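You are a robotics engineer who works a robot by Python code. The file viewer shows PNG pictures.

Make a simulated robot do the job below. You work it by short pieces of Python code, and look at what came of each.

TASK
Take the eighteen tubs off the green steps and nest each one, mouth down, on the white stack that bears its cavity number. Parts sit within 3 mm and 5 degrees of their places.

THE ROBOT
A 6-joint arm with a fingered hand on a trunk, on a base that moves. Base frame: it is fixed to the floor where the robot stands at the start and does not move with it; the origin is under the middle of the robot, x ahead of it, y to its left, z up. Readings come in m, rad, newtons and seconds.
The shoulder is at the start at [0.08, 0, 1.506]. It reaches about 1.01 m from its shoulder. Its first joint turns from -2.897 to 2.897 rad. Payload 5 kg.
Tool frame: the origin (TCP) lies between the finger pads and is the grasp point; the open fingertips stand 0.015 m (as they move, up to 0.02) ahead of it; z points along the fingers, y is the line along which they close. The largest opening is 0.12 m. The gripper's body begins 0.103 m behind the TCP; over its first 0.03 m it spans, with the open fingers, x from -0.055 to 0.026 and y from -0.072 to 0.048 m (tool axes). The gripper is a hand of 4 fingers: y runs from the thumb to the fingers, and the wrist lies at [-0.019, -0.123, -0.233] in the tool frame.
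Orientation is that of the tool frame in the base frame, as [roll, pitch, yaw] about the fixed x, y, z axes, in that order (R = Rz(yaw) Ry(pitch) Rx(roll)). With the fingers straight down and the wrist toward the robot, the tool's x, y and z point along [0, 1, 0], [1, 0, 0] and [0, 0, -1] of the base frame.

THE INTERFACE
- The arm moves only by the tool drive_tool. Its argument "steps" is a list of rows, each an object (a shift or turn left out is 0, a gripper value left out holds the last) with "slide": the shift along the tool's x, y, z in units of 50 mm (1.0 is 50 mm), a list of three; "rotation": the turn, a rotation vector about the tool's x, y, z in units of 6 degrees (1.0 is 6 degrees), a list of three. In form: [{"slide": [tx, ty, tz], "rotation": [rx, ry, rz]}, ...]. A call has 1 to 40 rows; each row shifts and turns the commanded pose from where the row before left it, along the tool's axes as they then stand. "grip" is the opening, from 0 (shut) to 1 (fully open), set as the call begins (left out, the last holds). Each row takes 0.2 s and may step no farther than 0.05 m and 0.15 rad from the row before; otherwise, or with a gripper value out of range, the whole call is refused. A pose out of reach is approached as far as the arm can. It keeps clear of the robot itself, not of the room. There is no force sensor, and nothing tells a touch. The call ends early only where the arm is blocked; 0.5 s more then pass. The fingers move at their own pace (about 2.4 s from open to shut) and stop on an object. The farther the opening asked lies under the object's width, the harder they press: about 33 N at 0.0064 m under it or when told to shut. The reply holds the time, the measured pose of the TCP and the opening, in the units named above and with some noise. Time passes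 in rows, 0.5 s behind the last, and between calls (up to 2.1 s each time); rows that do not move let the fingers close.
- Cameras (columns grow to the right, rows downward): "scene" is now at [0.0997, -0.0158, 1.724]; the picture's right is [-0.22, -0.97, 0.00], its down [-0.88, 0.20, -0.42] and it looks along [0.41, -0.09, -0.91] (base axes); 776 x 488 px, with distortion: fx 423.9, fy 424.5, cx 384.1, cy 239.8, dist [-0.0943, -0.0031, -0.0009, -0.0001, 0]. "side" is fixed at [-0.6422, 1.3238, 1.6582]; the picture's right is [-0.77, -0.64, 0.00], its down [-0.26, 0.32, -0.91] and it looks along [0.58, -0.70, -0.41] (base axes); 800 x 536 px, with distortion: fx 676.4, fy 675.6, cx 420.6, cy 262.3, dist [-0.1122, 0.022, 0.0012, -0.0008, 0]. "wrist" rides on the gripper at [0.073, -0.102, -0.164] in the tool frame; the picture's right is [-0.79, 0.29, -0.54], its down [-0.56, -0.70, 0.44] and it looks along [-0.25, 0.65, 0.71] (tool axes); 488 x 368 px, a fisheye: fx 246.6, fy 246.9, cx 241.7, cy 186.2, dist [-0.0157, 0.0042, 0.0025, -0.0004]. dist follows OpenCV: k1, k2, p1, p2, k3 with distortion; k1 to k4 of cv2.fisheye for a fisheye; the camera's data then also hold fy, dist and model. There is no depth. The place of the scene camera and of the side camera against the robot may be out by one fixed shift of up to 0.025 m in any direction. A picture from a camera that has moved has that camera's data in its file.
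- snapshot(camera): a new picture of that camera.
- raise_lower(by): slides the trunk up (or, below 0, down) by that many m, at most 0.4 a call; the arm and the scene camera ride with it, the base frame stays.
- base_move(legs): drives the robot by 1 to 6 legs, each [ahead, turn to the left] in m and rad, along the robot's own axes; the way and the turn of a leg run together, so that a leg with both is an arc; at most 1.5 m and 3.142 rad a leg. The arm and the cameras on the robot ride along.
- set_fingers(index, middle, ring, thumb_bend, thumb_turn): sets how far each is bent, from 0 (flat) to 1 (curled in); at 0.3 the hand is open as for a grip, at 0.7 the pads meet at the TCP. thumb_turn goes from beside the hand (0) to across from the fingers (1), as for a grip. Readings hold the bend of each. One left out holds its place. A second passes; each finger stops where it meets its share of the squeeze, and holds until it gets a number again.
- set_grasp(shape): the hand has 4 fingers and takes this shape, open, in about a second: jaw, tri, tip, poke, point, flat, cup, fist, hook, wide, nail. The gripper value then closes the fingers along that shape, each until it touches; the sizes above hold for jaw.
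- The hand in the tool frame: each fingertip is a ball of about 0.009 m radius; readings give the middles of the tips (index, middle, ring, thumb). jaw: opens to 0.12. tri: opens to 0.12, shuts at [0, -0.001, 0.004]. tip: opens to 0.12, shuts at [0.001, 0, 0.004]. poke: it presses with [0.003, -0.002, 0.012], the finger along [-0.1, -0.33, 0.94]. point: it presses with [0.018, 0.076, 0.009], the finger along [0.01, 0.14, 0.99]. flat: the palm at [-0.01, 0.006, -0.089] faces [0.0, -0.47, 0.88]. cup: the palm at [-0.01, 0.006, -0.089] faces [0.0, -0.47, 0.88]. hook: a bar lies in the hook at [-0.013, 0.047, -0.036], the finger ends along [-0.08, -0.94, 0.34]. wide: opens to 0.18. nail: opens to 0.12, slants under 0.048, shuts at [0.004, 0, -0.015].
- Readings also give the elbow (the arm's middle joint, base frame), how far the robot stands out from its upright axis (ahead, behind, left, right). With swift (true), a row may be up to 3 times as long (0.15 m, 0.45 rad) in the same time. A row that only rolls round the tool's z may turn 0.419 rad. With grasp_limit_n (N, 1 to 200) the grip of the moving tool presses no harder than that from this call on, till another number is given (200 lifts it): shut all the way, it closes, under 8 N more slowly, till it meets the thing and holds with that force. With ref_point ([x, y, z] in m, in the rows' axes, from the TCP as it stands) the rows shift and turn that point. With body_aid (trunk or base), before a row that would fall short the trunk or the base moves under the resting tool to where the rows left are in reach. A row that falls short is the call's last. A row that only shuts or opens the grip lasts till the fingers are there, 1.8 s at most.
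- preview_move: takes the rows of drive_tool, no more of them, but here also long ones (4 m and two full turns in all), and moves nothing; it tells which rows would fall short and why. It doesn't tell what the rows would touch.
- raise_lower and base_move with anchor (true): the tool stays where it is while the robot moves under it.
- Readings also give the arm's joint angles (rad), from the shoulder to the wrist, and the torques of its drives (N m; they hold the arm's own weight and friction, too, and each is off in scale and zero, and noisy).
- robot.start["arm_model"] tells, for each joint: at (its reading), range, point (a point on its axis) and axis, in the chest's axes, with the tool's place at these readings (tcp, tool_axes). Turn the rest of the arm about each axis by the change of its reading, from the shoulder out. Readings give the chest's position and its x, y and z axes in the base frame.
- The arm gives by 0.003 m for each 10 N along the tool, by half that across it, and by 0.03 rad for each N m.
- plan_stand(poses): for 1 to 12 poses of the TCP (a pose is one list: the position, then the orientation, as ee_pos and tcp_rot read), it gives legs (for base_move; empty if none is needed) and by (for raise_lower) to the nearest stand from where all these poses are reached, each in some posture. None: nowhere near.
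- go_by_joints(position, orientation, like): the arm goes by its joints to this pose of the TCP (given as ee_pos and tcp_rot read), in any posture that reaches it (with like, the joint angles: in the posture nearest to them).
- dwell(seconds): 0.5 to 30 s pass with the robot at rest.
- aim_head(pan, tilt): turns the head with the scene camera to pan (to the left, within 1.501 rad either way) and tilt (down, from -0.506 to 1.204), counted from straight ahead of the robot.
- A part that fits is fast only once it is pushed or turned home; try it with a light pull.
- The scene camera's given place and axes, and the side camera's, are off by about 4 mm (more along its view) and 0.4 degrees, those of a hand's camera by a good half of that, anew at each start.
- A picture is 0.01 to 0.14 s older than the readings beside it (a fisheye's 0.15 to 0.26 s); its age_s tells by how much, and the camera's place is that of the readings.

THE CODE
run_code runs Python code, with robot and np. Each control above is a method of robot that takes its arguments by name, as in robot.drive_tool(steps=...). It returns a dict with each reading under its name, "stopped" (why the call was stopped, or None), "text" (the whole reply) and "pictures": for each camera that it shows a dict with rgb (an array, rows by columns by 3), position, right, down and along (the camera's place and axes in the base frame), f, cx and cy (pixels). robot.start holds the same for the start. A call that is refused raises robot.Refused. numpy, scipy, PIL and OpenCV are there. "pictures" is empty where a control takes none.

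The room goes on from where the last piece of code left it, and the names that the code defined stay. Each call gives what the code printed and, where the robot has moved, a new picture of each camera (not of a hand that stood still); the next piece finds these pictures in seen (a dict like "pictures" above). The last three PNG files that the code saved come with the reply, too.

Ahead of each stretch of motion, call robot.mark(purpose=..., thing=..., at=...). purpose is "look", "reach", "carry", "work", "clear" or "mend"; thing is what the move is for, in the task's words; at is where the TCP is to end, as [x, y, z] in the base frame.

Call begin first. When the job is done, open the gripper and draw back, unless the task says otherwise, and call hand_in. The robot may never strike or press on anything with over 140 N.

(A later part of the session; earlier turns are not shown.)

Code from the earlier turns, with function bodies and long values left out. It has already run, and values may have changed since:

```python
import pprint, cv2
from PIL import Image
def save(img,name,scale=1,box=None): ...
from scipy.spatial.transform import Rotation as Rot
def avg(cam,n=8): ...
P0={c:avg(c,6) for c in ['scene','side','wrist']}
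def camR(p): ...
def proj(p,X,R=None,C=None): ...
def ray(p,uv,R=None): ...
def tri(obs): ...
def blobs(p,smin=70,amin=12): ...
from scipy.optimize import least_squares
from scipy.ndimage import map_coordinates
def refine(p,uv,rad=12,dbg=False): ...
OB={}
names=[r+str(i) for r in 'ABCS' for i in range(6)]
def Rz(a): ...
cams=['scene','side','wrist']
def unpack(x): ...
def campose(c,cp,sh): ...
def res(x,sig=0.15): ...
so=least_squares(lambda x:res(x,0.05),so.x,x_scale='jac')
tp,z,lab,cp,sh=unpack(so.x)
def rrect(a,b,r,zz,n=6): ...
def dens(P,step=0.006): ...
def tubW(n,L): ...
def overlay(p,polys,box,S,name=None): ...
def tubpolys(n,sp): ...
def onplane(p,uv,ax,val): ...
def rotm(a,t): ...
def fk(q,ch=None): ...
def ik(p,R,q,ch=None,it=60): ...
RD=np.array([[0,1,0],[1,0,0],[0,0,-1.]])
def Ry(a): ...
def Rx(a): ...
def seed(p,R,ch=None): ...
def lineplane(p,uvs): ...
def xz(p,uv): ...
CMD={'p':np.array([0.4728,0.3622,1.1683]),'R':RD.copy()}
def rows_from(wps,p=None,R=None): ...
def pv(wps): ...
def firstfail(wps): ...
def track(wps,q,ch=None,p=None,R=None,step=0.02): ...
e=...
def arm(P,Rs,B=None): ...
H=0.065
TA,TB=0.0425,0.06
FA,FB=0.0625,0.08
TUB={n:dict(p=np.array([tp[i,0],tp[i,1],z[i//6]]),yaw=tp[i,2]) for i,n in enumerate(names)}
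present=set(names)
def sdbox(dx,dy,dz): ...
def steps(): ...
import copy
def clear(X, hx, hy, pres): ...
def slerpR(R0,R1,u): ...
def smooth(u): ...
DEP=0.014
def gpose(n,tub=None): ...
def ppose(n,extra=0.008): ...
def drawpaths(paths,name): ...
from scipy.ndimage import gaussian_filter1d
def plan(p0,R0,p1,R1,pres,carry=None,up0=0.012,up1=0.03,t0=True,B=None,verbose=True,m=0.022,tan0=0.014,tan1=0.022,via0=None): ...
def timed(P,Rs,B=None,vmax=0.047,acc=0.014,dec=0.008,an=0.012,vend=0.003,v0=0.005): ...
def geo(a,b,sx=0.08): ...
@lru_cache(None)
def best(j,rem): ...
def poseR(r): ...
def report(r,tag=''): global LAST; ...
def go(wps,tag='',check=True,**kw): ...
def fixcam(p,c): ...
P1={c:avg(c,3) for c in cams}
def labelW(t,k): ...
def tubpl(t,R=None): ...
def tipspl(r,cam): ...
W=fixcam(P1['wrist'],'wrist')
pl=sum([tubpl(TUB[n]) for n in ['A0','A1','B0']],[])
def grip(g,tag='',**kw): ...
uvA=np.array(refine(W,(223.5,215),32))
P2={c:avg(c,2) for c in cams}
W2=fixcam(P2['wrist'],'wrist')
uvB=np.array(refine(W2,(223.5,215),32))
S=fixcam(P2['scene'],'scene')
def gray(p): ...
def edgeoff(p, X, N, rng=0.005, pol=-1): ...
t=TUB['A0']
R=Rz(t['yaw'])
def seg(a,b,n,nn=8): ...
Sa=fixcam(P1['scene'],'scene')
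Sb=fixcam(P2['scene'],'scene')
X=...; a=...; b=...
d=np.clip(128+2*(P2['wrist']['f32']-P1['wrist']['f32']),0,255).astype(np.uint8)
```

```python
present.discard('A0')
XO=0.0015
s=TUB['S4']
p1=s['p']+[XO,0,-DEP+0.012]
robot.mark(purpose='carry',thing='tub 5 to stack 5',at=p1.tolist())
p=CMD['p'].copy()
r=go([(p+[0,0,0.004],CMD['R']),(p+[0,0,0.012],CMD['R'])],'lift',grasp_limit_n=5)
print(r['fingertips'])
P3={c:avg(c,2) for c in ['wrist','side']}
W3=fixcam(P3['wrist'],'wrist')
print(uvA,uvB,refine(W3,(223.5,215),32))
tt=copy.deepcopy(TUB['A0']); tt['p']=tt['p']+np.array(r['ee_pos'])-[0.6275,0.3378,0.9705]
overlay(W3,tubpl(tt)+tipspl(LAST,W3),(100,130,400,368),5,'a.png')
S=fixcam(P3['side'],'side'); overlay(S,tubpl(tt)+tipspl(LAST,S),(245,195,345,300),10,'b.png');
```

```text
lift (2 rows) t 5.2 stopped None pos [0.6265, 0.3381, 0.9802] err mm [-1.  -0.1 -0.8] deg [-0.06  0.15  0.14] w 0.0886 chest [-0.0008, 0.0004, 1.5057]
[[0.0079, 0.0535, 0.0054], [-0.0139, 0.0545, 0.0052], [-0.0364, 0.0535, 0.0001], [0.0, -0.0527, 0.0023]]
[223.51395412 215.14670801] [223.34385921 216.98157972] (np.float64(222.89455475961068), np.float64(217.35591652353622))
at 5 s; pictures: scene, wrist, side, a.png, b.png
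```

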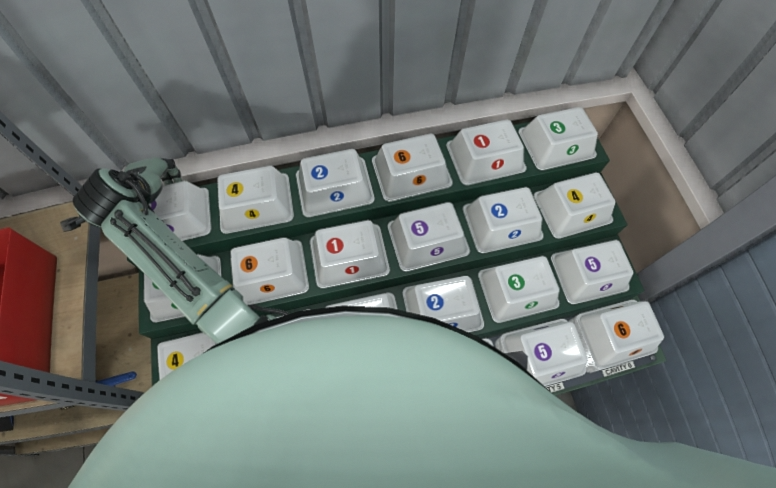

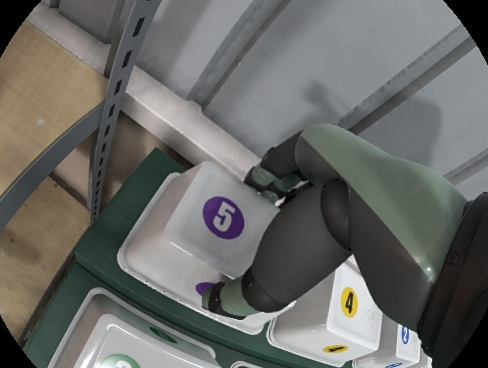

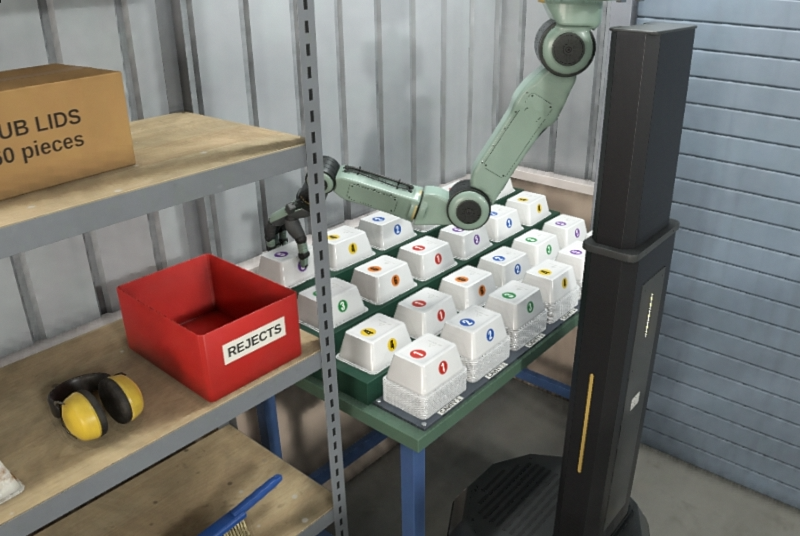

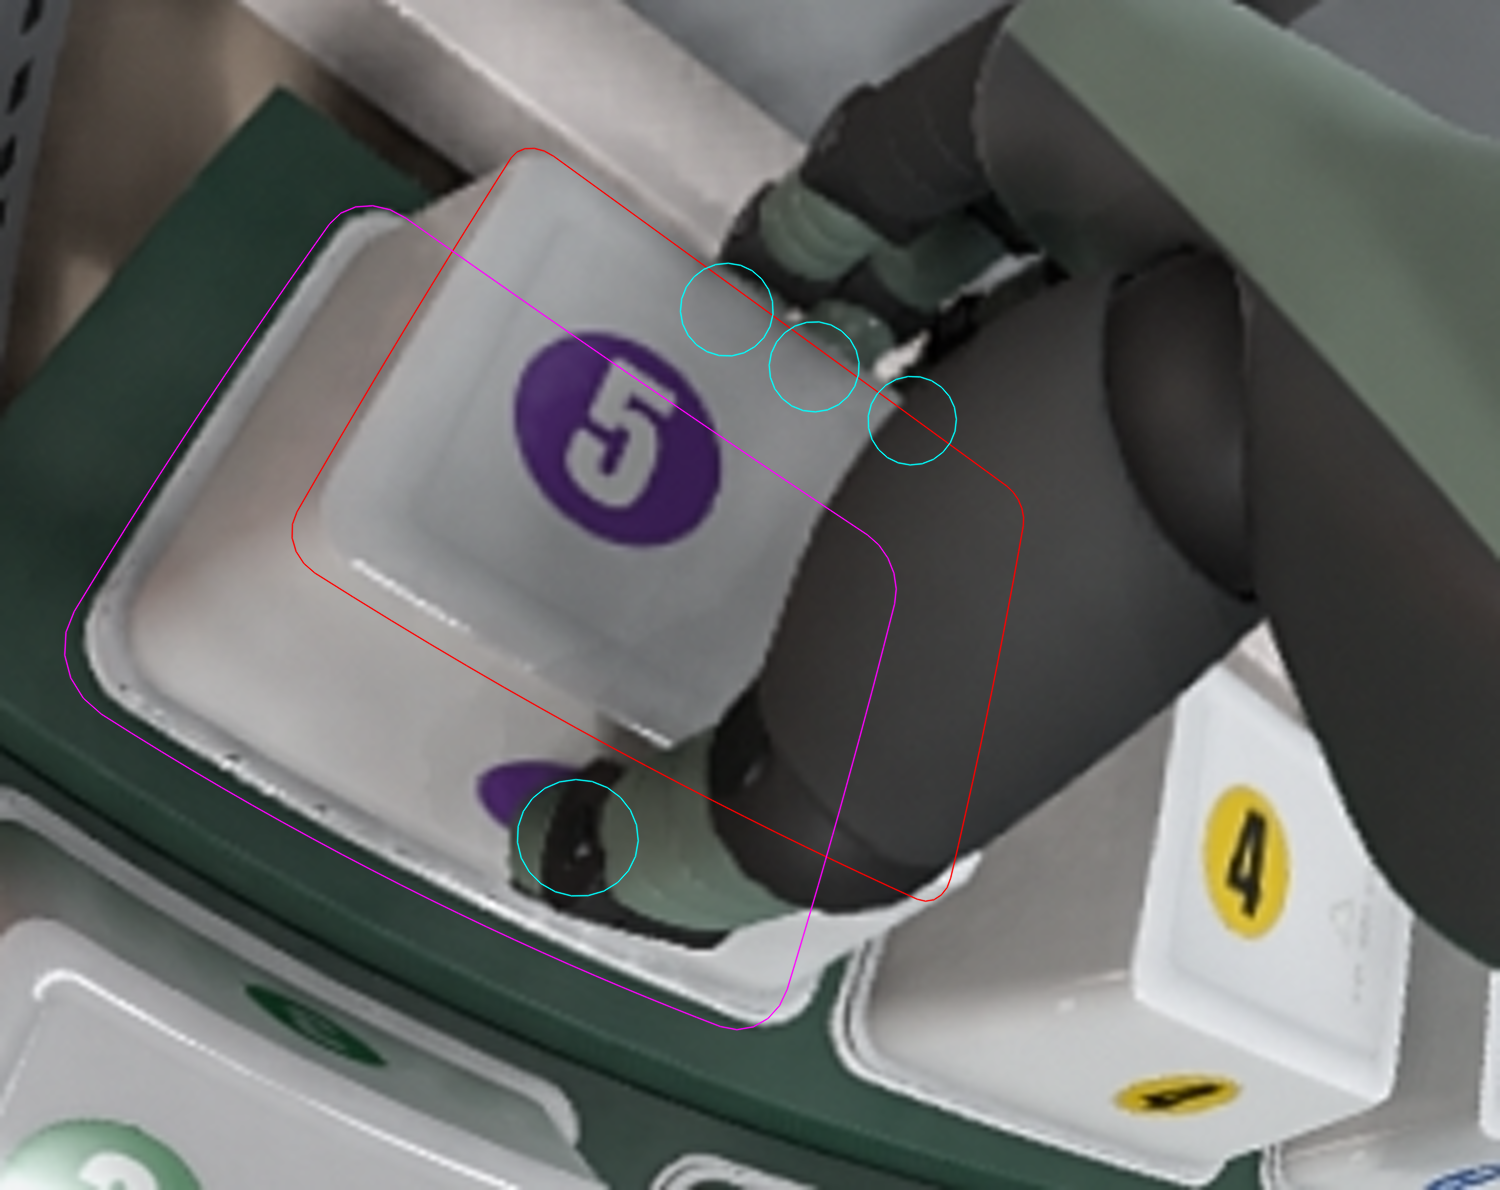

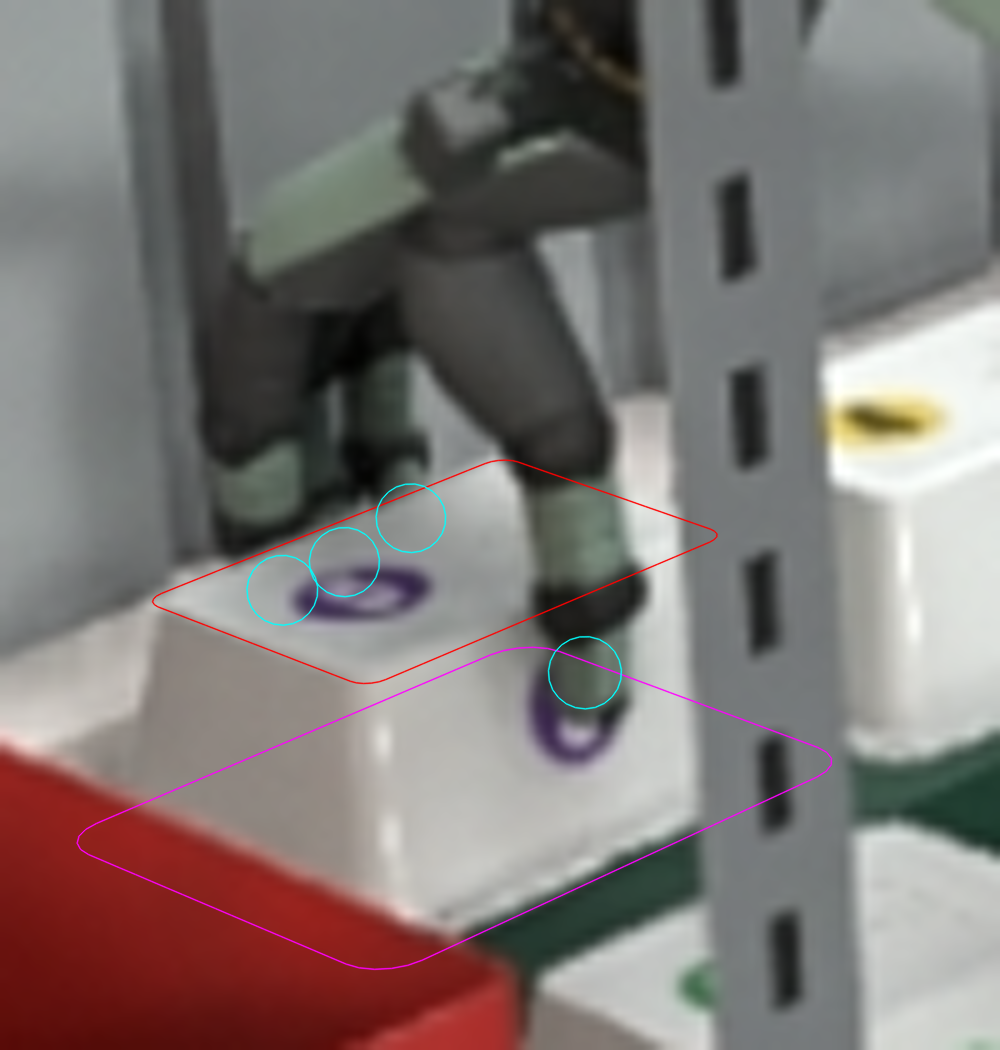

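```python
# wrist camera in the tool frame (as reported), from the start reading
def toolpose(praw):
    Rc=camR(praw); R=Rc@RCT.T; return praw['position']-R@PCT,R
RCT=RD.T@camR(P0['wrist']); PCT=RD.T@(P0['wrist']['position']-np.array([0.4724,0.3629,1.1679]))
print(PCT,np.round(RCT.T,3))
for P_ in (P1,P2,P3):
    p_,R_=toolpose(P_['wrist']); print(np.round(p_,4),np.round(Rot.from_matrix(R_).as_euler('xyz'),4))
def model_pts(rT=0.017,rF=0.0135):
    X=[];N=[];K=[]
    def add(x,n,k): X.append(x);N.append(n);K.append(k)
    for y in np.linspace(0.064,0.0,10): add([-FA,y,-H+0.001],[-1,0,0],'near')
    for y in np.linspace(-0.05,-0.064,3): add([-FA,y,-H+0.001],[-1,0,0],'near2')
    for x in np.linspace(-0.046,0.046,12): add([x,FB,-H+0.001],[0,1,0],'left')
    for a in np.radians([20,45,70]):
        add([FA-0.013+0.013*np.cos(np.pi/2-a*0.6),FB-0.013+0.013*np.sin(np.pi/2-a*0.6),-H+0.001],[np.cos(np.pi/2-a*0.6),np.sin(np.pi/2-a*0.6),0],'fc')
    for a in np.linspace(0,2*np.pi,24,endpoint=False):
        add([rT*np.cos(a),lab[0]+rT*np.sin(a),0],[-np.cos(a),-np.sin(a),0],'T')
    up=np.array([0.2425,0,0.970]); ey=np.array([0,1.,0])
    for a in np.radians(np.linspace(-35,60,7)):
        d=np.cos(a)*ey+np.sin(a)*up; add(np.array([-lab[1],0,-lab[2]])+rF*d,-d,'F')
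    return np.array(X,float),np.array(N,float),np.array(K)
MX,MN,MK=model_pts()
def fit_tub(p,pos,R,use=None,bias=None,fixs=None,prior=(0.003,0.03),show=None,iters=3):
    use=np.ones(len(MX),bool) if use is None else use
    g=gray(p); x=np.zeros(7)
    X0=MX+(0 if bias is None else bias[:,None]*MN)
    def W_(x,X):
        Y=X*[1+x[6]/(2*FA),1,1]; return Y@(Rot.from_rotvec(x[3:6]).as_matrix()@R).T+pos+x[:3]
    for it in range(iters):
        uv=proj(p,W_(x,X0)); Tn=np.cross(MN,[0,0,1.]); Tn[MK=='F']=np.cross(MN[MK=='F'],[-0.97,0,0.2425])
        tg=proj(p,W_(x,X0+1e-4*Tn))-uv; nn=proj(p,W_(x,X0+1e-4*MN))-uv
        n=np.c_[tg[:,1],-tg[:,0]]; n/=np.linalg.norm(n,axis=1)[:,None]; sc=np.sum(n*nn,1); n*=np.sign(sc)[:,None]; sc=np.abs(sc)/1e-4
        rg=[5,3,2.5][min(it,2)]; t=np.arange(-rg-1,rg+1.01,0.125); tgt=[];wt=[]
        for a,b in zip(uv,n):
            q=a+t[:,None]*b; v=map_coordinates(g,[q[:,1],q[:,0]],order=3,mode='nearest')
            d=-np.gradient(gaussian_filter1d(v,3))*8; i=np.argmax(d[8:-8])+8
            ww=np.maximum(d[i-8:i+9]-0.5*d[i],0); tgt.append(a+b*(t[i-8:i+9]*ww).sum()/(ww.sum()+1e-9)); wt.append(1.0 if d[i]>8 else 0)
        tgt=np.array(tgt); wt=np.array(wt)*use
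        def rs(x): return np.r_[wt*np.sum((proj(p,W_(x,X0))-tgt)*n,1)/0.12,x[:3]/prior[0],x[3:6]/prior[1],(x[6]+0.003)/0.004 if fixs is None else (x[6]-fixs)/1e-5]
        so=least_squares(rs,x,loss='soft_l1',x_scale=[1e-3]*3+[1e-2]*3+[1e-3]); x=so.x
    e=np.sum((tgt-proj(p,W_(x,X0)))*n,1)
    sd=np.sqrt(np.diag(np.linalg.inv(so.jac.T@so.jac)))
    if show: overlay(p,[(W_(x,X0)[i:i+1],(255,0,0) if wt[i] else (0,0,255)) for i in range(len(MX))],(100,130,330,350),5,show)
    return dict(p=pos+x[:3],R=Rot.from_rotvec(x[3:6]).as_matrix()@R,s=x[6],e=e,em=e/sc,wt=wt,sd=sd,rms=np.sqrt((wt*e**2).sum()/wt.sum()))
f0=fit_tub(W,TUB['A0']['p'],Rz(TUB['A0']['yaw']),fixs=0,prior=(0.002,0.002))
print(np.round(f0['p']-TUB['A0']['p'],4),[(k,np.round(f0['em'][MK==k].mean()*1e3,2),np.round(f0['em'][MK==k].std()*1e3,2)) for k in np.unique(MK)])
BIAS=f0['em'].copy()
for k in ['near','left','T']: BIAS[MK==k]=np.median(f0['em'][MK==k])
USE=MK!='near2'
def inhand(praw,guess_p,guess_R,show=None,**kw):
    Wp=fixcam(praw,'wrist'); tp_,tR=toolpose(praw)
    f=fit_tub(Wp,tp_+tR@guess_p,tR@guess_R,kw.pop('use',USE),BIAS,show=show,**kw)
    f['hp']=tR.T@(f['p']-tp_); f['hR']=tR.T@f['R']; f['tp']=tp_; f['tR']=tR
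    print('tub',np.round(f['p'],4),'rot deg',np.round(np.degrees(Rot.from_matrix(f['R']).as_rotvec()),2),'| in hand (base axes) mm',np.round((f['p']-tp_)*1e3,1),'squeeze',round(f['s']*1e3,1),'rms',round(f['rms'],2),'n',int(f['wt'].sum()),'sd',np.round(f['sd']*[1e3,1e3,1e3,57,57,57,1e3],1))
    return f
for P_ in (P1,P2,P3): f=inhand(P_['wrist'],np.array([0,0,-DEP]),RD.T,show='a.png')
```

```text
[ 0.0727 -0.1016 -0.1643] [[-0.79   0.29  -0.54 ]
 [-0.559 -0.701  0.442]
 [-0.25   0.652  0.716]]
[0.6267 0.3384 0.9699] [-3.1408  0.0041  1.5967]
[0.6268 0.3386 0.9704] [-3.1409  0.0036  1.5968]
[0.6281 0.3387 0.9814] [3.1408 0.0036 1.5972]
[-0.002   0.0002  0.0056] [(np.str_('F'), np.float64(-1.9), np.float64(0.54)), (np.str_('T'), np.float64(-0.29), np.float64(0.31)), (np.str_('fc'), np.float64(-0.74), np.float64(0.29)), (np.str_('left'), np.float64(0.04), np.float64(0.19)), (np.str_('near'), np.float64(0.02), np.float64(0.08)), (np.str_('near2'), np.float64(-0.03), np.float64(0.09))]
tub [0.6253 0.3383 0.9887] rot deg [-0.72 -1.5   1.66] | in hand (base axes) mm [-1.4 -0.1 18.8] squeeze -0.3 rms 0.22 n 56 sd [0.2 0.1 0.3 0.1 0.1 0.1 0.3]
tub [0.6229 0.3382 0.9899] rot deg [-0.89 -1.27  0.75] | in hand (base axes) mm [-3.8 -0.4 19.5] squeeze -5.6 rms 0.23 n 56 sd [0.2 0.1 0.3 0.1 0.1 0.1 0.3]
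tub [0.624  0.3385 1.0013] rot deg [-2.01 -0.87  0.88] | in hand (base axes) mm [-4.1 -0.2 19.9] squeeze -6.2 rms 0.22 n 56 sd [0.2 0.1 0.4 0.1 0.1 0.1 0.3]
at 5 s; pictures: a.png
```

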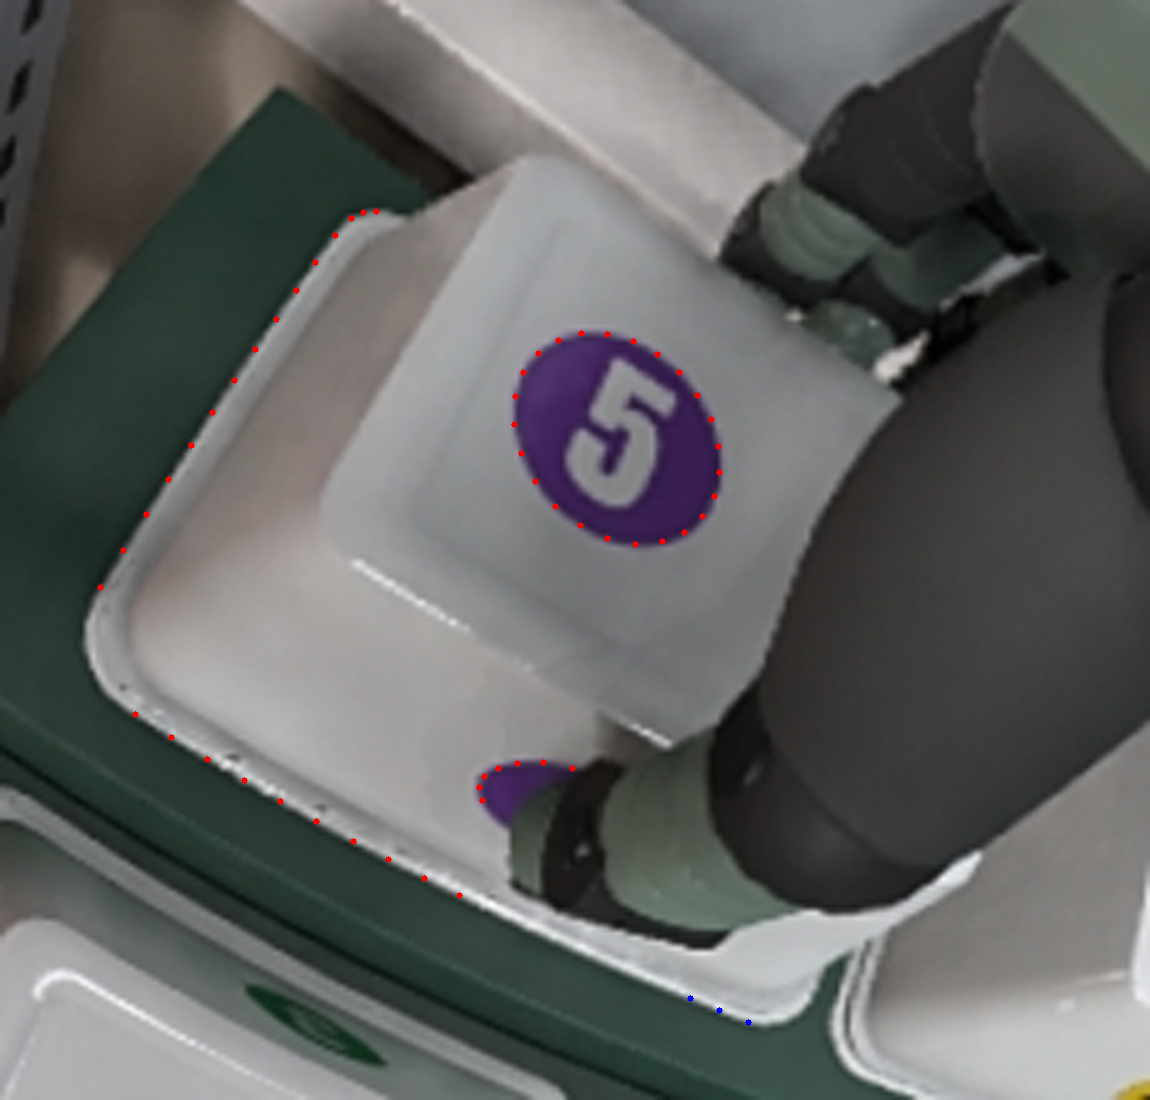

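```python
VIEWS=[dict(p=P0['wrist'],ob={(n,k):uv for (c,n,k),uv in OB.items() if c=='wrist'})]
VIEWS.append(dict(p=P1['wrist'],ob={(n,k):np.array(refine(W,proj(W,labelW(TUB[n],k))+[1.5,0],rad)) for n,k,rad in [('A0','T',32),('A1','T',22),('A1','F',18)]}))
VIEWS.append(dict(p=P3['wrist'],ob={(n,k):np.array(refine(W3,proj(W3,labelW(TUB[n],k))+[1.5,0],rad)) for n,k,rad in [('A1','T',22),('A1','F',18)]}))
OBF={k:v for k,v in OB.items() if k[0]!='wrist'}
def circ(k,n=16):
    a=np.linspace(0,2*np.pi,n,endpoint=False)[:,None]
    if k=='T': return np.c_[np.cos(a),np.sin(a),0*a]*0.0175
    return 0.014*(np.cos(a)*[0,1,0]+np.sin(a)*[0.2425,0,0.97])
def centroid(uv):
    x,y=uv.T; c=x*np.roll(y,-1)-np.roll(x,-1)*y
    return np.array([((x+np.roll(x,-1))*c).sum(),((y+np.roll(y,-1))*c).sum()])/(3*c.sum())
CIRC={k:circ(k) for k in 'TF'}
def BA(x=None):
    global tp,z,lab,cp,sh,XBA
    nv=len(VIEWS)
    x=XBA if x is None else x
    x=np.r_[x,np.zeros(100+6*nv-len(x))]
    def rs(x):
        tp,z,lab,cp,sh=unpack(x); out=[]
        def pt(n,k):
            i=names.index(n); L=np.array([0,lab[0],0]) if k=='T' else np.array([-lab[1],0,-lab[2]])
            return (L+CIRC[k])@Rz(tp[i,2]).T+[tp[i,0],tp[i,1],z[i//6]]
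        CP={c:campose(c,cp,sh) for c in cams}
        for (c,n,k),uv in OBF.items(): out+=list((centroid(proj(P0[c],pt(n,k),*CP[c]))-uv)/0.05)
        for j,V in enumerate(VIEWS):
            p=V['p']; d=x[100+6*j:106+6*j]; Rt=camR(p)@camR(P0['wrist']).T
            R=Rot.from_rotvec(d[3:]).as_matrix()@Rt@CP['wrist'][0]; C=p['position']+Rt@cp[2,:3]+d[:3]
            for (n,k),uv in V['ob'].items(): out+=list((centroid(proj(p,pt(n,k),R,C))-uv)/0.12)
        nb=len(out)
        out+=list(cp[:2,:3].ravel()/0.004)+list(cp[:2,3:].ravel()/0.005)+list(cp[2,:3]/0.002)+list(cp[2,3:]/0.004)+list(sh/0.015)+list(tp[:,2]/0.05)
        out+=list((x[100:].reshape(-1,6)/([0.0004]*3+[0.001]*3)).ravel())
        S=tp[18:]; dirn=np.arctan2(-(S[0,0]-S[5,0]),S[0,1]-S[5,1])
        out+=list((S[:,2]-dirn)/0.001)+list(np.diff(S[:,:2],2,axis=0).ravel()/0.0002)
        return np.array(out)
    so=least_squares(rs,x,x_scale='jac',max_nfev=12); XBA=so.x
    tp,z,lab,cp,sh=unpack(so.x); sd=np.sqrt(np.diag(np.linalg.inv(so.jac.T@so.jac)))
    print('cost',round(so.cost,1),'n',len(so.fun),'z',np.round(z,4),'lab',np.round(lab,4),'wrist',np.round(cp[2],4))
    print('stacks',np.round(tp[18:],4).tolist(),'sd',np.round(sd[54:57]*1e3,1),np.round(sd[69:72]*1e3,1),'sdz',round(sd[75]*1e3,1))
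    return so
soB=BA(so.x)
old=copy.deepcopy(TUB)
TUB={n:dict(p=np.array([tp[i,0],tp[i,1],z[i//6]]),yaw=tp[i,2]) for i,n in enumerate(names)}; TUB0=copy.deepcopy(TUB)
for n in names: print(n,np.round(TUB[n]['p'],4),round(np.degrees(TUB[n]['yaw']),1),np.round((TUB[n]['p']-old[n]['p'])*1e3,1))
print(np.round(XBA[100:].reshape(-1,6),4))
```

```text
cost 36.8 n 245 z [0.9856 0.9354 0.8851 0.8848] lab [0.0251 0.0496 0.0273] wrist [-0.      0.0002 -0.     -0.0038 -0.0054  0.0002]
stacks [[0.1798, 0.341, -0.0005], [0.1799, 0.1609, -0.0002], [0.18, -0.0189, -0.0004], [0.1798, -0.1988, -0.0003], [0.1796, -0.3786, -0.0004], [0.1795, -0.5585, -0.0007]] sd [2.2 2.1 2.1] [2.9 3.1 2.1] sdz 2.3
A0 [0.6283 0.3378 0.9856] 1.5 [ 0.8 -0.4  2.6]
A1 [0.6283 0.1591 0.9856] -1.3 [0.6 0.  2.6]
A2 [ 0.6284 -0.0198  0.9856] 0.5 [0.3 0.4 2.6]
A3 [ 0.6275 -0.1979  0.9856] 2.1 [-0.   0.9  2.6]
A4 [ 0.6283 -0.3776  0.9856] 1.7 [-0.3  1.3  2.6]
A5 [ 0.6284 -0.5608  0.9856] 1.9 [-0.6  1.7  2.6]
B0 [0.4828 0.3426 0.9354] -0.8 [ 1.4 -0.1  2.2]
B1 [0.4785 0.1583 0.9354] -0.1 [1.1 0.3 2.2]
B2 [ 0.4784 -0.0198  0.9354] -1.5 [0.8 0.6 2.2]
B3 [ 0.4784 -0.1999  0.9354] 2.2 [0.5 1.1 2.2]
B4 [ 0.4785 -0.3775  0.9354] -0.1 [0.2 1.4 2.2]
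B5 [ 0.4763 -0.5559  0.9354] 2.9 [-0.1  1.9  2.2]
C0 [0.3289 0.3413 0.8851] 1.6 [1.9 0.2 1.7]
C1 [0.3287 0.1598 0.8851] 1.4 [1.6 0.6 1.7]
C2 [ 0.3288 -0.0186  0.8851] -0.7 [1.3 0.9 1.7]
C3 [ 0.3285 -0.1965  0.8851] -1.6 [1.1 1.3 1.7]
C4 [ 0.3309 -0.3764  0.8851] -0.2 [0.7 1.6 1.7]
C5 [ 0.3283 -0.5567  0.8851] -1.4 [0.4 1.9 1.7]
S0 [0.1798 0.341  0.8848] -0.0 [2.1 0.5 1.3]
S1 [0.1799 0.1609 0.8848] -0.0 [1.8 1.1 1.3]
S2 [ 0.18   -0.0189  0.8848] -0.0 [1.2 1.4 1.3]
S3 [ 0.1798 -0.1988  0.8848] -0.0 [1.3 1.9 1.3]
S4 [ 0.1796 -0.3786  0.8848] -0.0 [1.  1.7 1.3]
S5 [ 0.1795 -0.5585  0.8848] -0.0 [0.7 2.2 1.3]
[[ 0.0002 -0.0003  0.0003 -0.0012 -0.0007  0.0004]
 [ 0.0003  0.0001  0.0001  0.     -0.0002  0.0003]
 [-0.0004  0.0003 -0.0004  0.0009  0.0007 -0.0006]]
at 5 s; pictures: none, as the robot has not moved
```

```python
def viewcam(j):
    p=VIEWS[j]['p']; q=fixcam(p,'wrist'); d=XBA[100+6*j:106+6*j]
    R=Rot.from_rotvec(d[3:]).as_matrix()@camR(q); q['position']=q['position']+d[:3]; q['right'],q['down'],q['along']=R.T; return q
MX,MN,MK=model_pts(0.0175,0.0145)
f0=fit_tub(viewcam(1),TUB['A0']['p'],Rz(TUB['A0']['yaw']),fixs=0,prior=(1e-6,1e-6))
print([(k,np.round(f0['em'][MK==k]*1e3,1).tolist()) for k in np.unique(MK)])
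BIAS=f0['em'].copy()
for k in ['near','left','F']:
    i=np.where(MK==k)[0]; BIAS[i]=np.polyval(np.polyfit(i,f0['em'][i],1),i)
BIAS[MK=='T']=np.mean(f0['em'][MK=='T'])
for P_ in (P1,P2,P3): f=inhand(P_['wrist'],np.array([0,0,-DEP]),RD.T,show='a.png')
```

```text
[(np.str_('F'), [-0.0, -0.2, -0.3, -0.1, -0.3, -0.2, 0.0]), (np.str_('T'), [-0.4, -0.4, -0.3, -0.3, -0.3, -0.2, -0.3, -0.2, -0.1, -0.3, -0.3, -0.3, -0.3, -0.4, -0.5, -0.6, -0.5, -0.5, -0.6, -0.2, -0.4, -0.5, -0.4, -0.4]), (np.str_('fc'), [-0.0, 0.4, 0.6]), (np.str_('left'), [-0.3, -0.2, -0.2, -0.2, -0.1, -0.0, -0.0, 0.0, 0.1, 0.0, 0.1, 0.1]), (np.str_('near'), [0.1, 0.1, -0.1, -0.1, -0.0, 0.1, 0.1, -0.0, 0.0, -0.1]), (np.str_('near2'), [-0.2, -0.2, -0.0])]
tub [0.628  0.3375 0.9853] rot deg [0.13 0.04 1.48] | in hand (base axes) mm [ 1.3 -0.8 15.4] squeeze 0.0 rms 0.09 n 56 sd [0.2 0.1 0.2 0.1 0.1 0.1 0.2]
tub [0.626  0.3373 0.986 ] rot deg [0.1  0.17 0.64] | in hand (base axes) mm [-0.8 -1.3 15.6] squeeze -4.9 rms 0.13 n 56 sd [0.2 0.1 0.3 0.1 0.1 0.1 0.3]
tub [0.627  0.3377 0.9974] rot deg [-1.1   0.63  0.69] | in hand (base axes) mm [-1.2 -1.  16. ] squeeze -5.5 rms 0.13 n 56 sd [0.2 0.1 0.3 0.1 0.1 0.1 0.2]
at 5 s; pictures: a.png
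```

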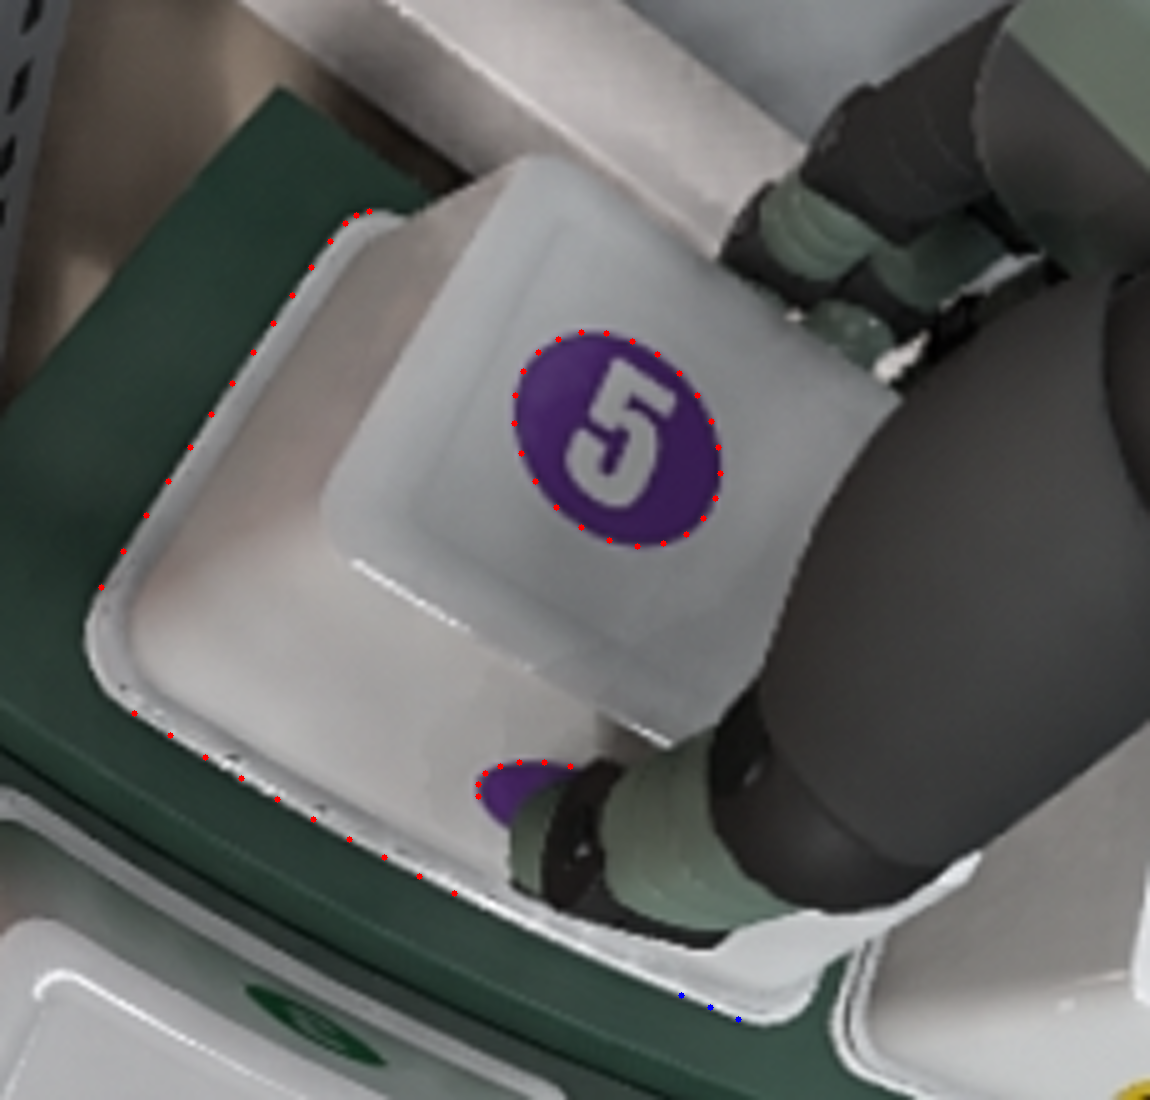

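```python
HELD=dict(hp=f['hp'],hR=f['hR'])
def place_pose(sn,dz,held):
    s=TUB[sn]; R=Rz(s['yaw'])@held['hR'].T
    return s['p']+[0,0,dz]-R@held['hp'],R
p1,R1=place_pose('S4',0.07,HELD)
P,Rs,info=plan(CMD['p'],CMD['R'],p1,R1,present,carry=np.array([0,0,0.016-H]),up0=0,up1=0.005)
w=timed(P,Rs); print(len(w)); print(np.round([a for a,b in w],3)[-10:])
r=go(w,'carry A0')
P4={c:avg(c,2) for c in cams}
f=inhand(P4['wrist'],HELD['hp'],HELD['hR'],show='a.png')
Wq=fixcam(P4['wrist'],'wrist')
overlay(Wq,tubpl(dict(p=f['p']),f['R'])+[(a,(0,255,0)) for a,b in tubpl(TUB['S4'])],(60,100,400,368),4,'b.png')
S=fixcam(P4['scene'],'scene'); overlay(S,tubpl(dict(p=f['p']),f['R'])+[(a,(0,255,0)) for a,b in tubpl(TUB['S4'])],(470,280,680,420),6,'c.png');
```

```text
{'len': 0.945, 'ex': 0.032, 'q6': 1.925, 'd': 0.605, 'rho': 0.257, 'clr': 0.021, 'clr_all': 0.01, 'zmax': 1.062}
25
[[ 0.371 -0.181  1.006]
 [ 0.34  -0.216  1.003]
 [ 0.308 -0.249  0.998]
 [ 0.276 -0.283  0.991]
 [ 0.244 -0.315  0.984]
 [ 0.217 -0.342  0.977]
 [ 0.197 -0.361  0.97 ]
 [ 0.185 -0.374  0.959]
 [ 0.181 -0.377  0.946]
 [ 0.181 -0.377  0.939]]
carry A0 (25 rows) t 10.8 stopped None pos [0.1808, -0.3786, 0.9408] err mm [-0.1 -1.4  1.9] deg [-0.08  0.14  0.01] w 0.0879 chest [-0.0009, -0.0, 1.5057]
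tub [ 0.1826 -0.3788  0.9553] rot deg [ 0.49 -0.11 -0.15] | in hand (base axes) mm [-0.5 -2.  14.8] squeeze -4.6 rms 0.45 n 55 sd [0.2 0.1 0.3 0.1 0.1 0.1 0.3]
at 11 s; pictures: scene, wrist, side, a.png, b.png, c.png
```

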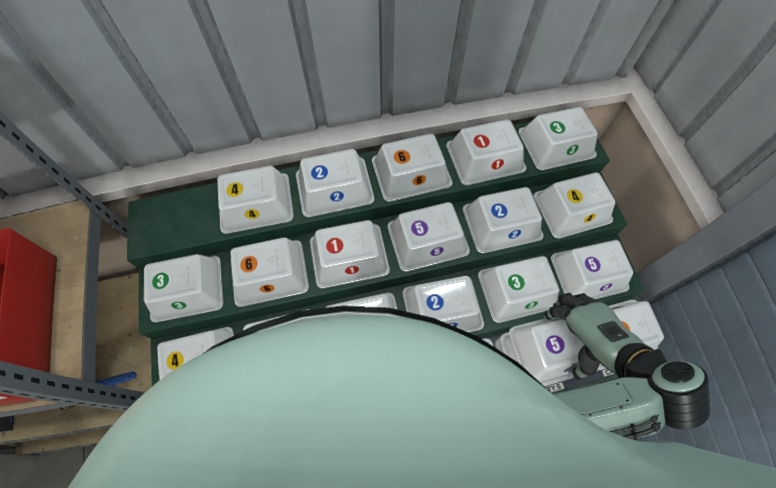

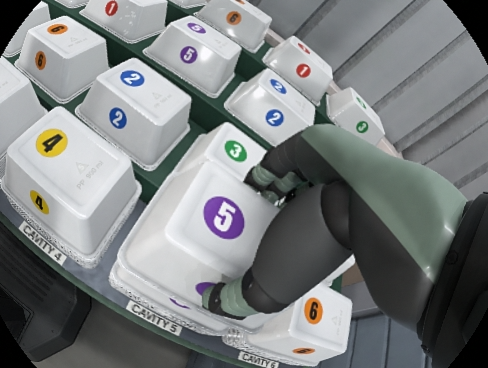

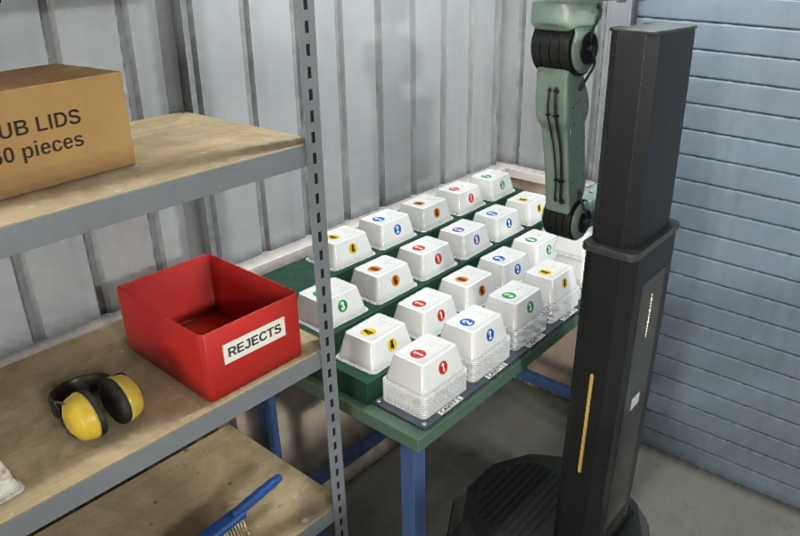

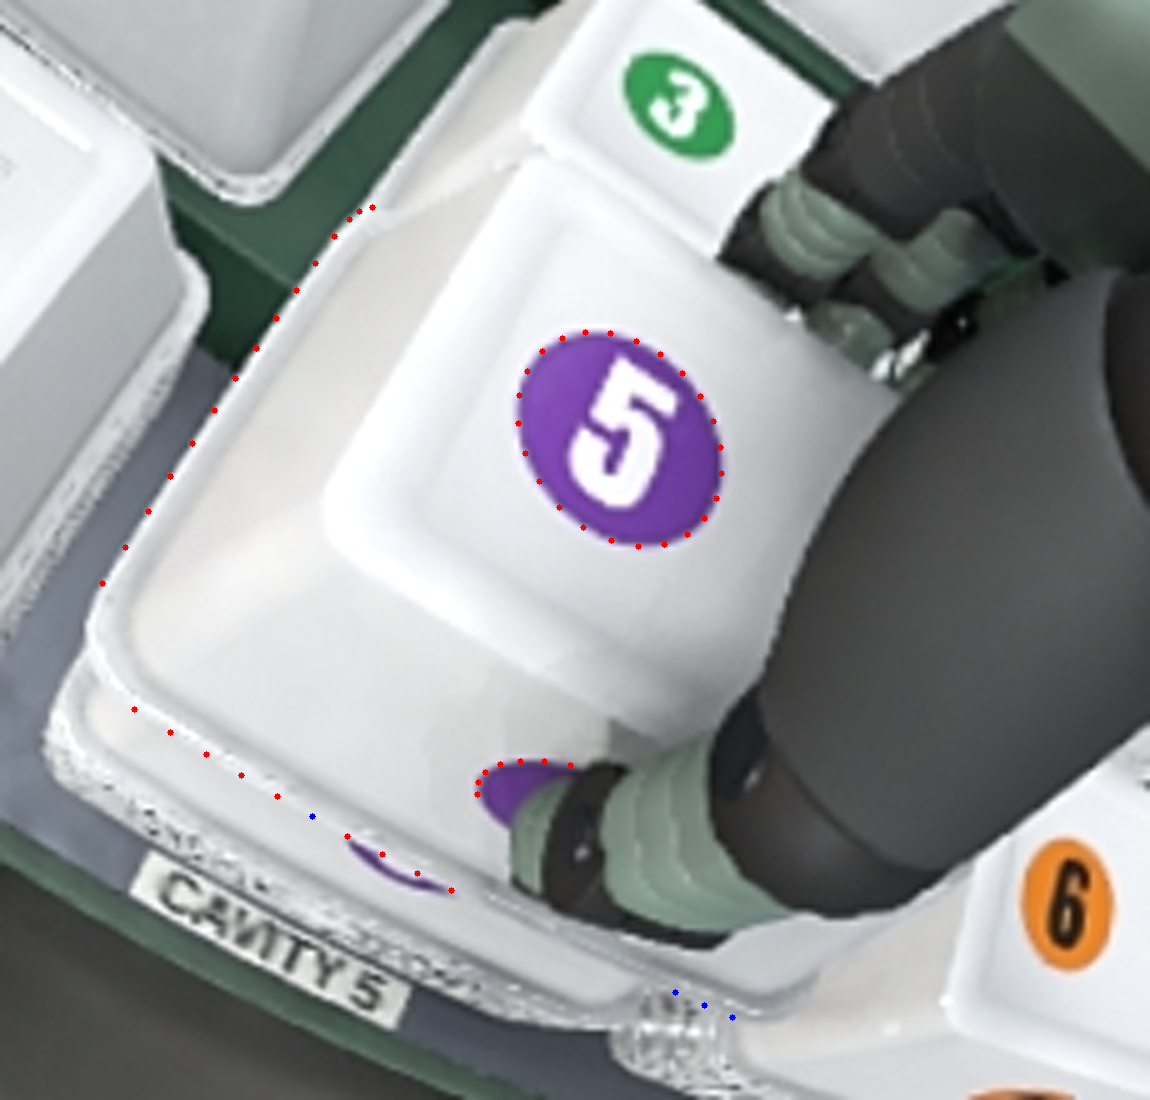

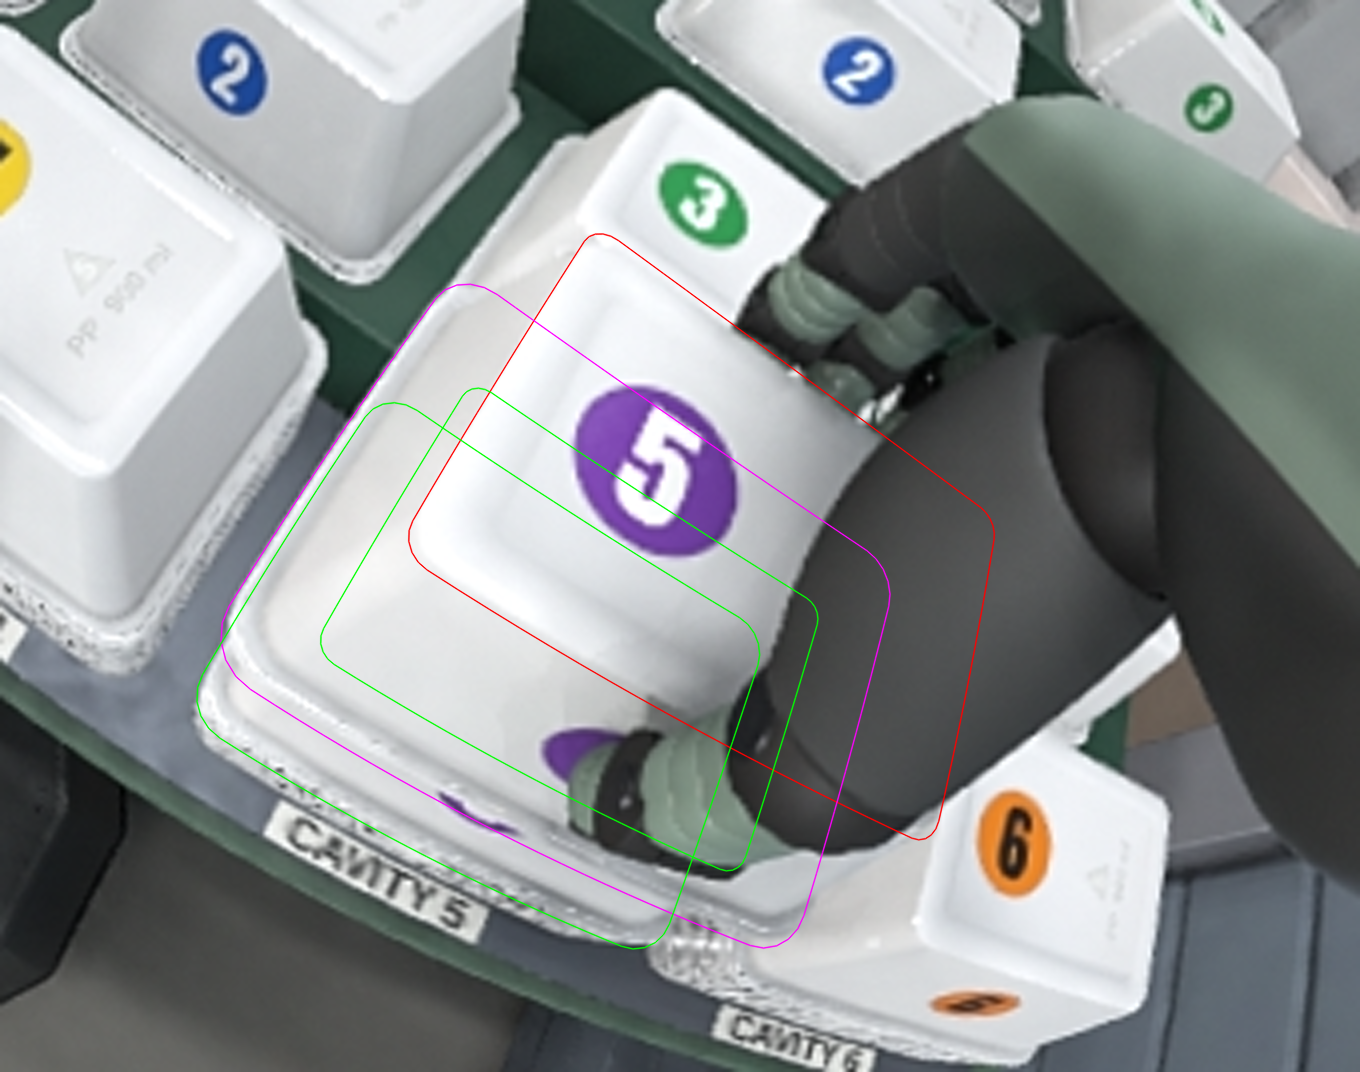

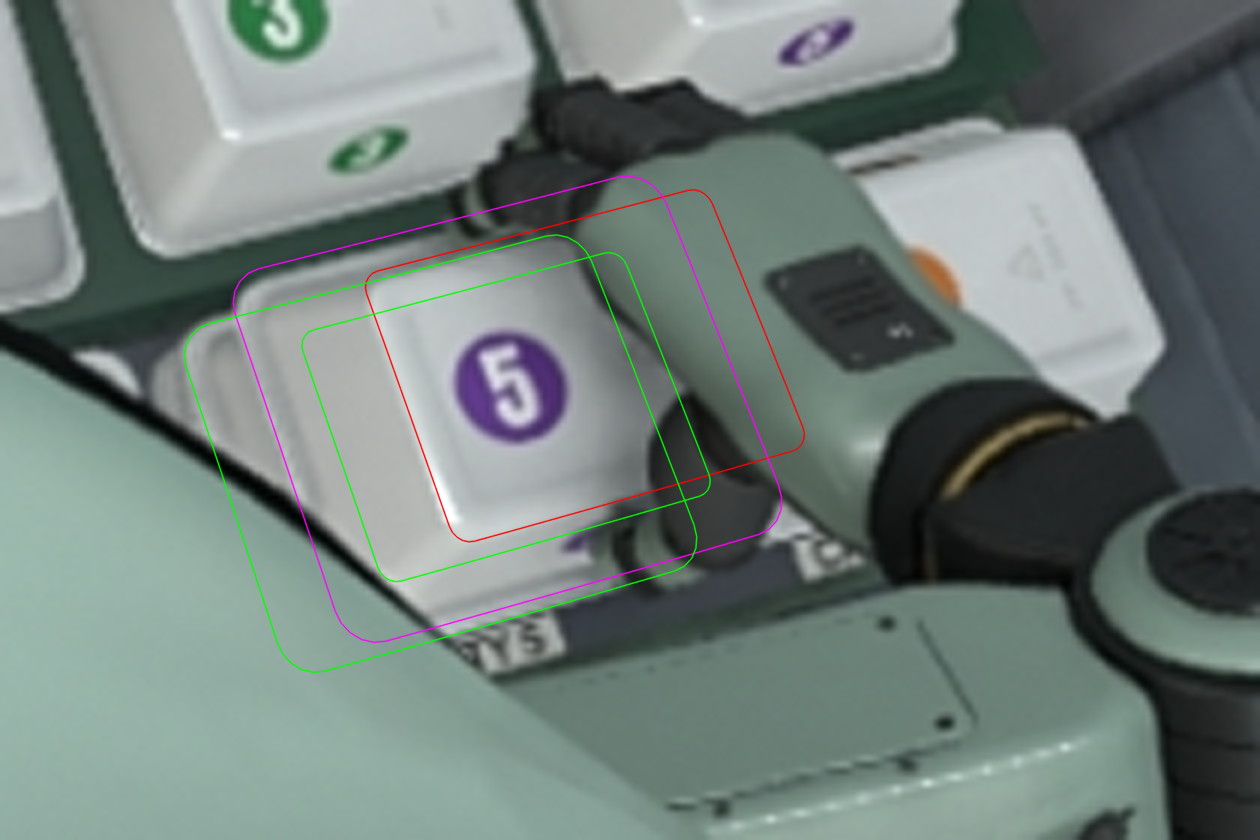

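```python
print('reply cam',r['pictures']['wrist']['position'],'seen',seen['wrist']['position'],'snap',P4['wrist']['position'],toolpose(r['pictures']['wrist'])[0],r['ee_pos'])
def radpx(Wp,n,k,t=None):
    t=TUB[n] if t is None else t
    uv=proj(Wp,labelW(t,k)+CIRC[k]@Rz(t['yaw']).T); c=centroid(uv); return c,np.linalg.norm(uv-c,axis=1).max()
def addview(praw,items,show=None):
    Wp=fixcam(praw,'wrist'); ob={}; tl=[]
    for it in items.split():
        n,k=it[:2],it[2]; c,rd=radpx(Wp,n,k); q,o=refine(Wp,c,rd*1.25+3,True); ob[n,k]=np.array(q); print(it,np.round(ob[n,k]-c,2),end='; ')
        o=cv2.resize(o,(130,130)); cv2.putText(o,it,(2,12),0,0.45,(255,0,0),1); tl.append(o)
    print()
    if show: Image.fromarray(np.hstack(tl)).save(show)
    VIEWS.append(dict(p=praw,ob=ob))
addview(P4['wrist'],'S3T S3F S5T S5F C3T C3F C2T C2F C4T B3T B3F B2F B4F A4F A3F A5F','a.png')
soB=BA()
print(np.round(XBA[100:].reshape(-1,6),4))
TUB={n:dict(p=np.array([tp[i,0],tp[i,1],z[i//6]]),yaw=tp[i,2]) for i,n in enumerate(names)}; TUB0=copy.deepcopy(TUB)
S=fixcam(P4['scene'],'scene'); Wq=viewcam(3)
a=refine(S,(555,344),14); b=refine(Wq,(223,217),32)
X,e=tri([(S,a),(Wq,b)]); print('label',X,e,'stack label',labelW(TUB['S4'],'T'))
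f=inhand(P4['wrist'],HELD['hp'],HELD['hR'],use=np.isin(MK,['T','F','left']))
```

```text
Traceback (most recent call last):
  File "code21", line 2, in <module>
    print('reply cam',r['pictures']['wrist']['position'],'seen',seen['wrist']['position'],'snap',P4['wrist']['position'],toolpose(r['pictures']['wrist'])[0],r['ee_pos'])
                      ~~~~~~~~~~~~~^^^^^^^^^
KeyError: 'wrist'
at 11 s; pictures: none, as the robot has not moved
```

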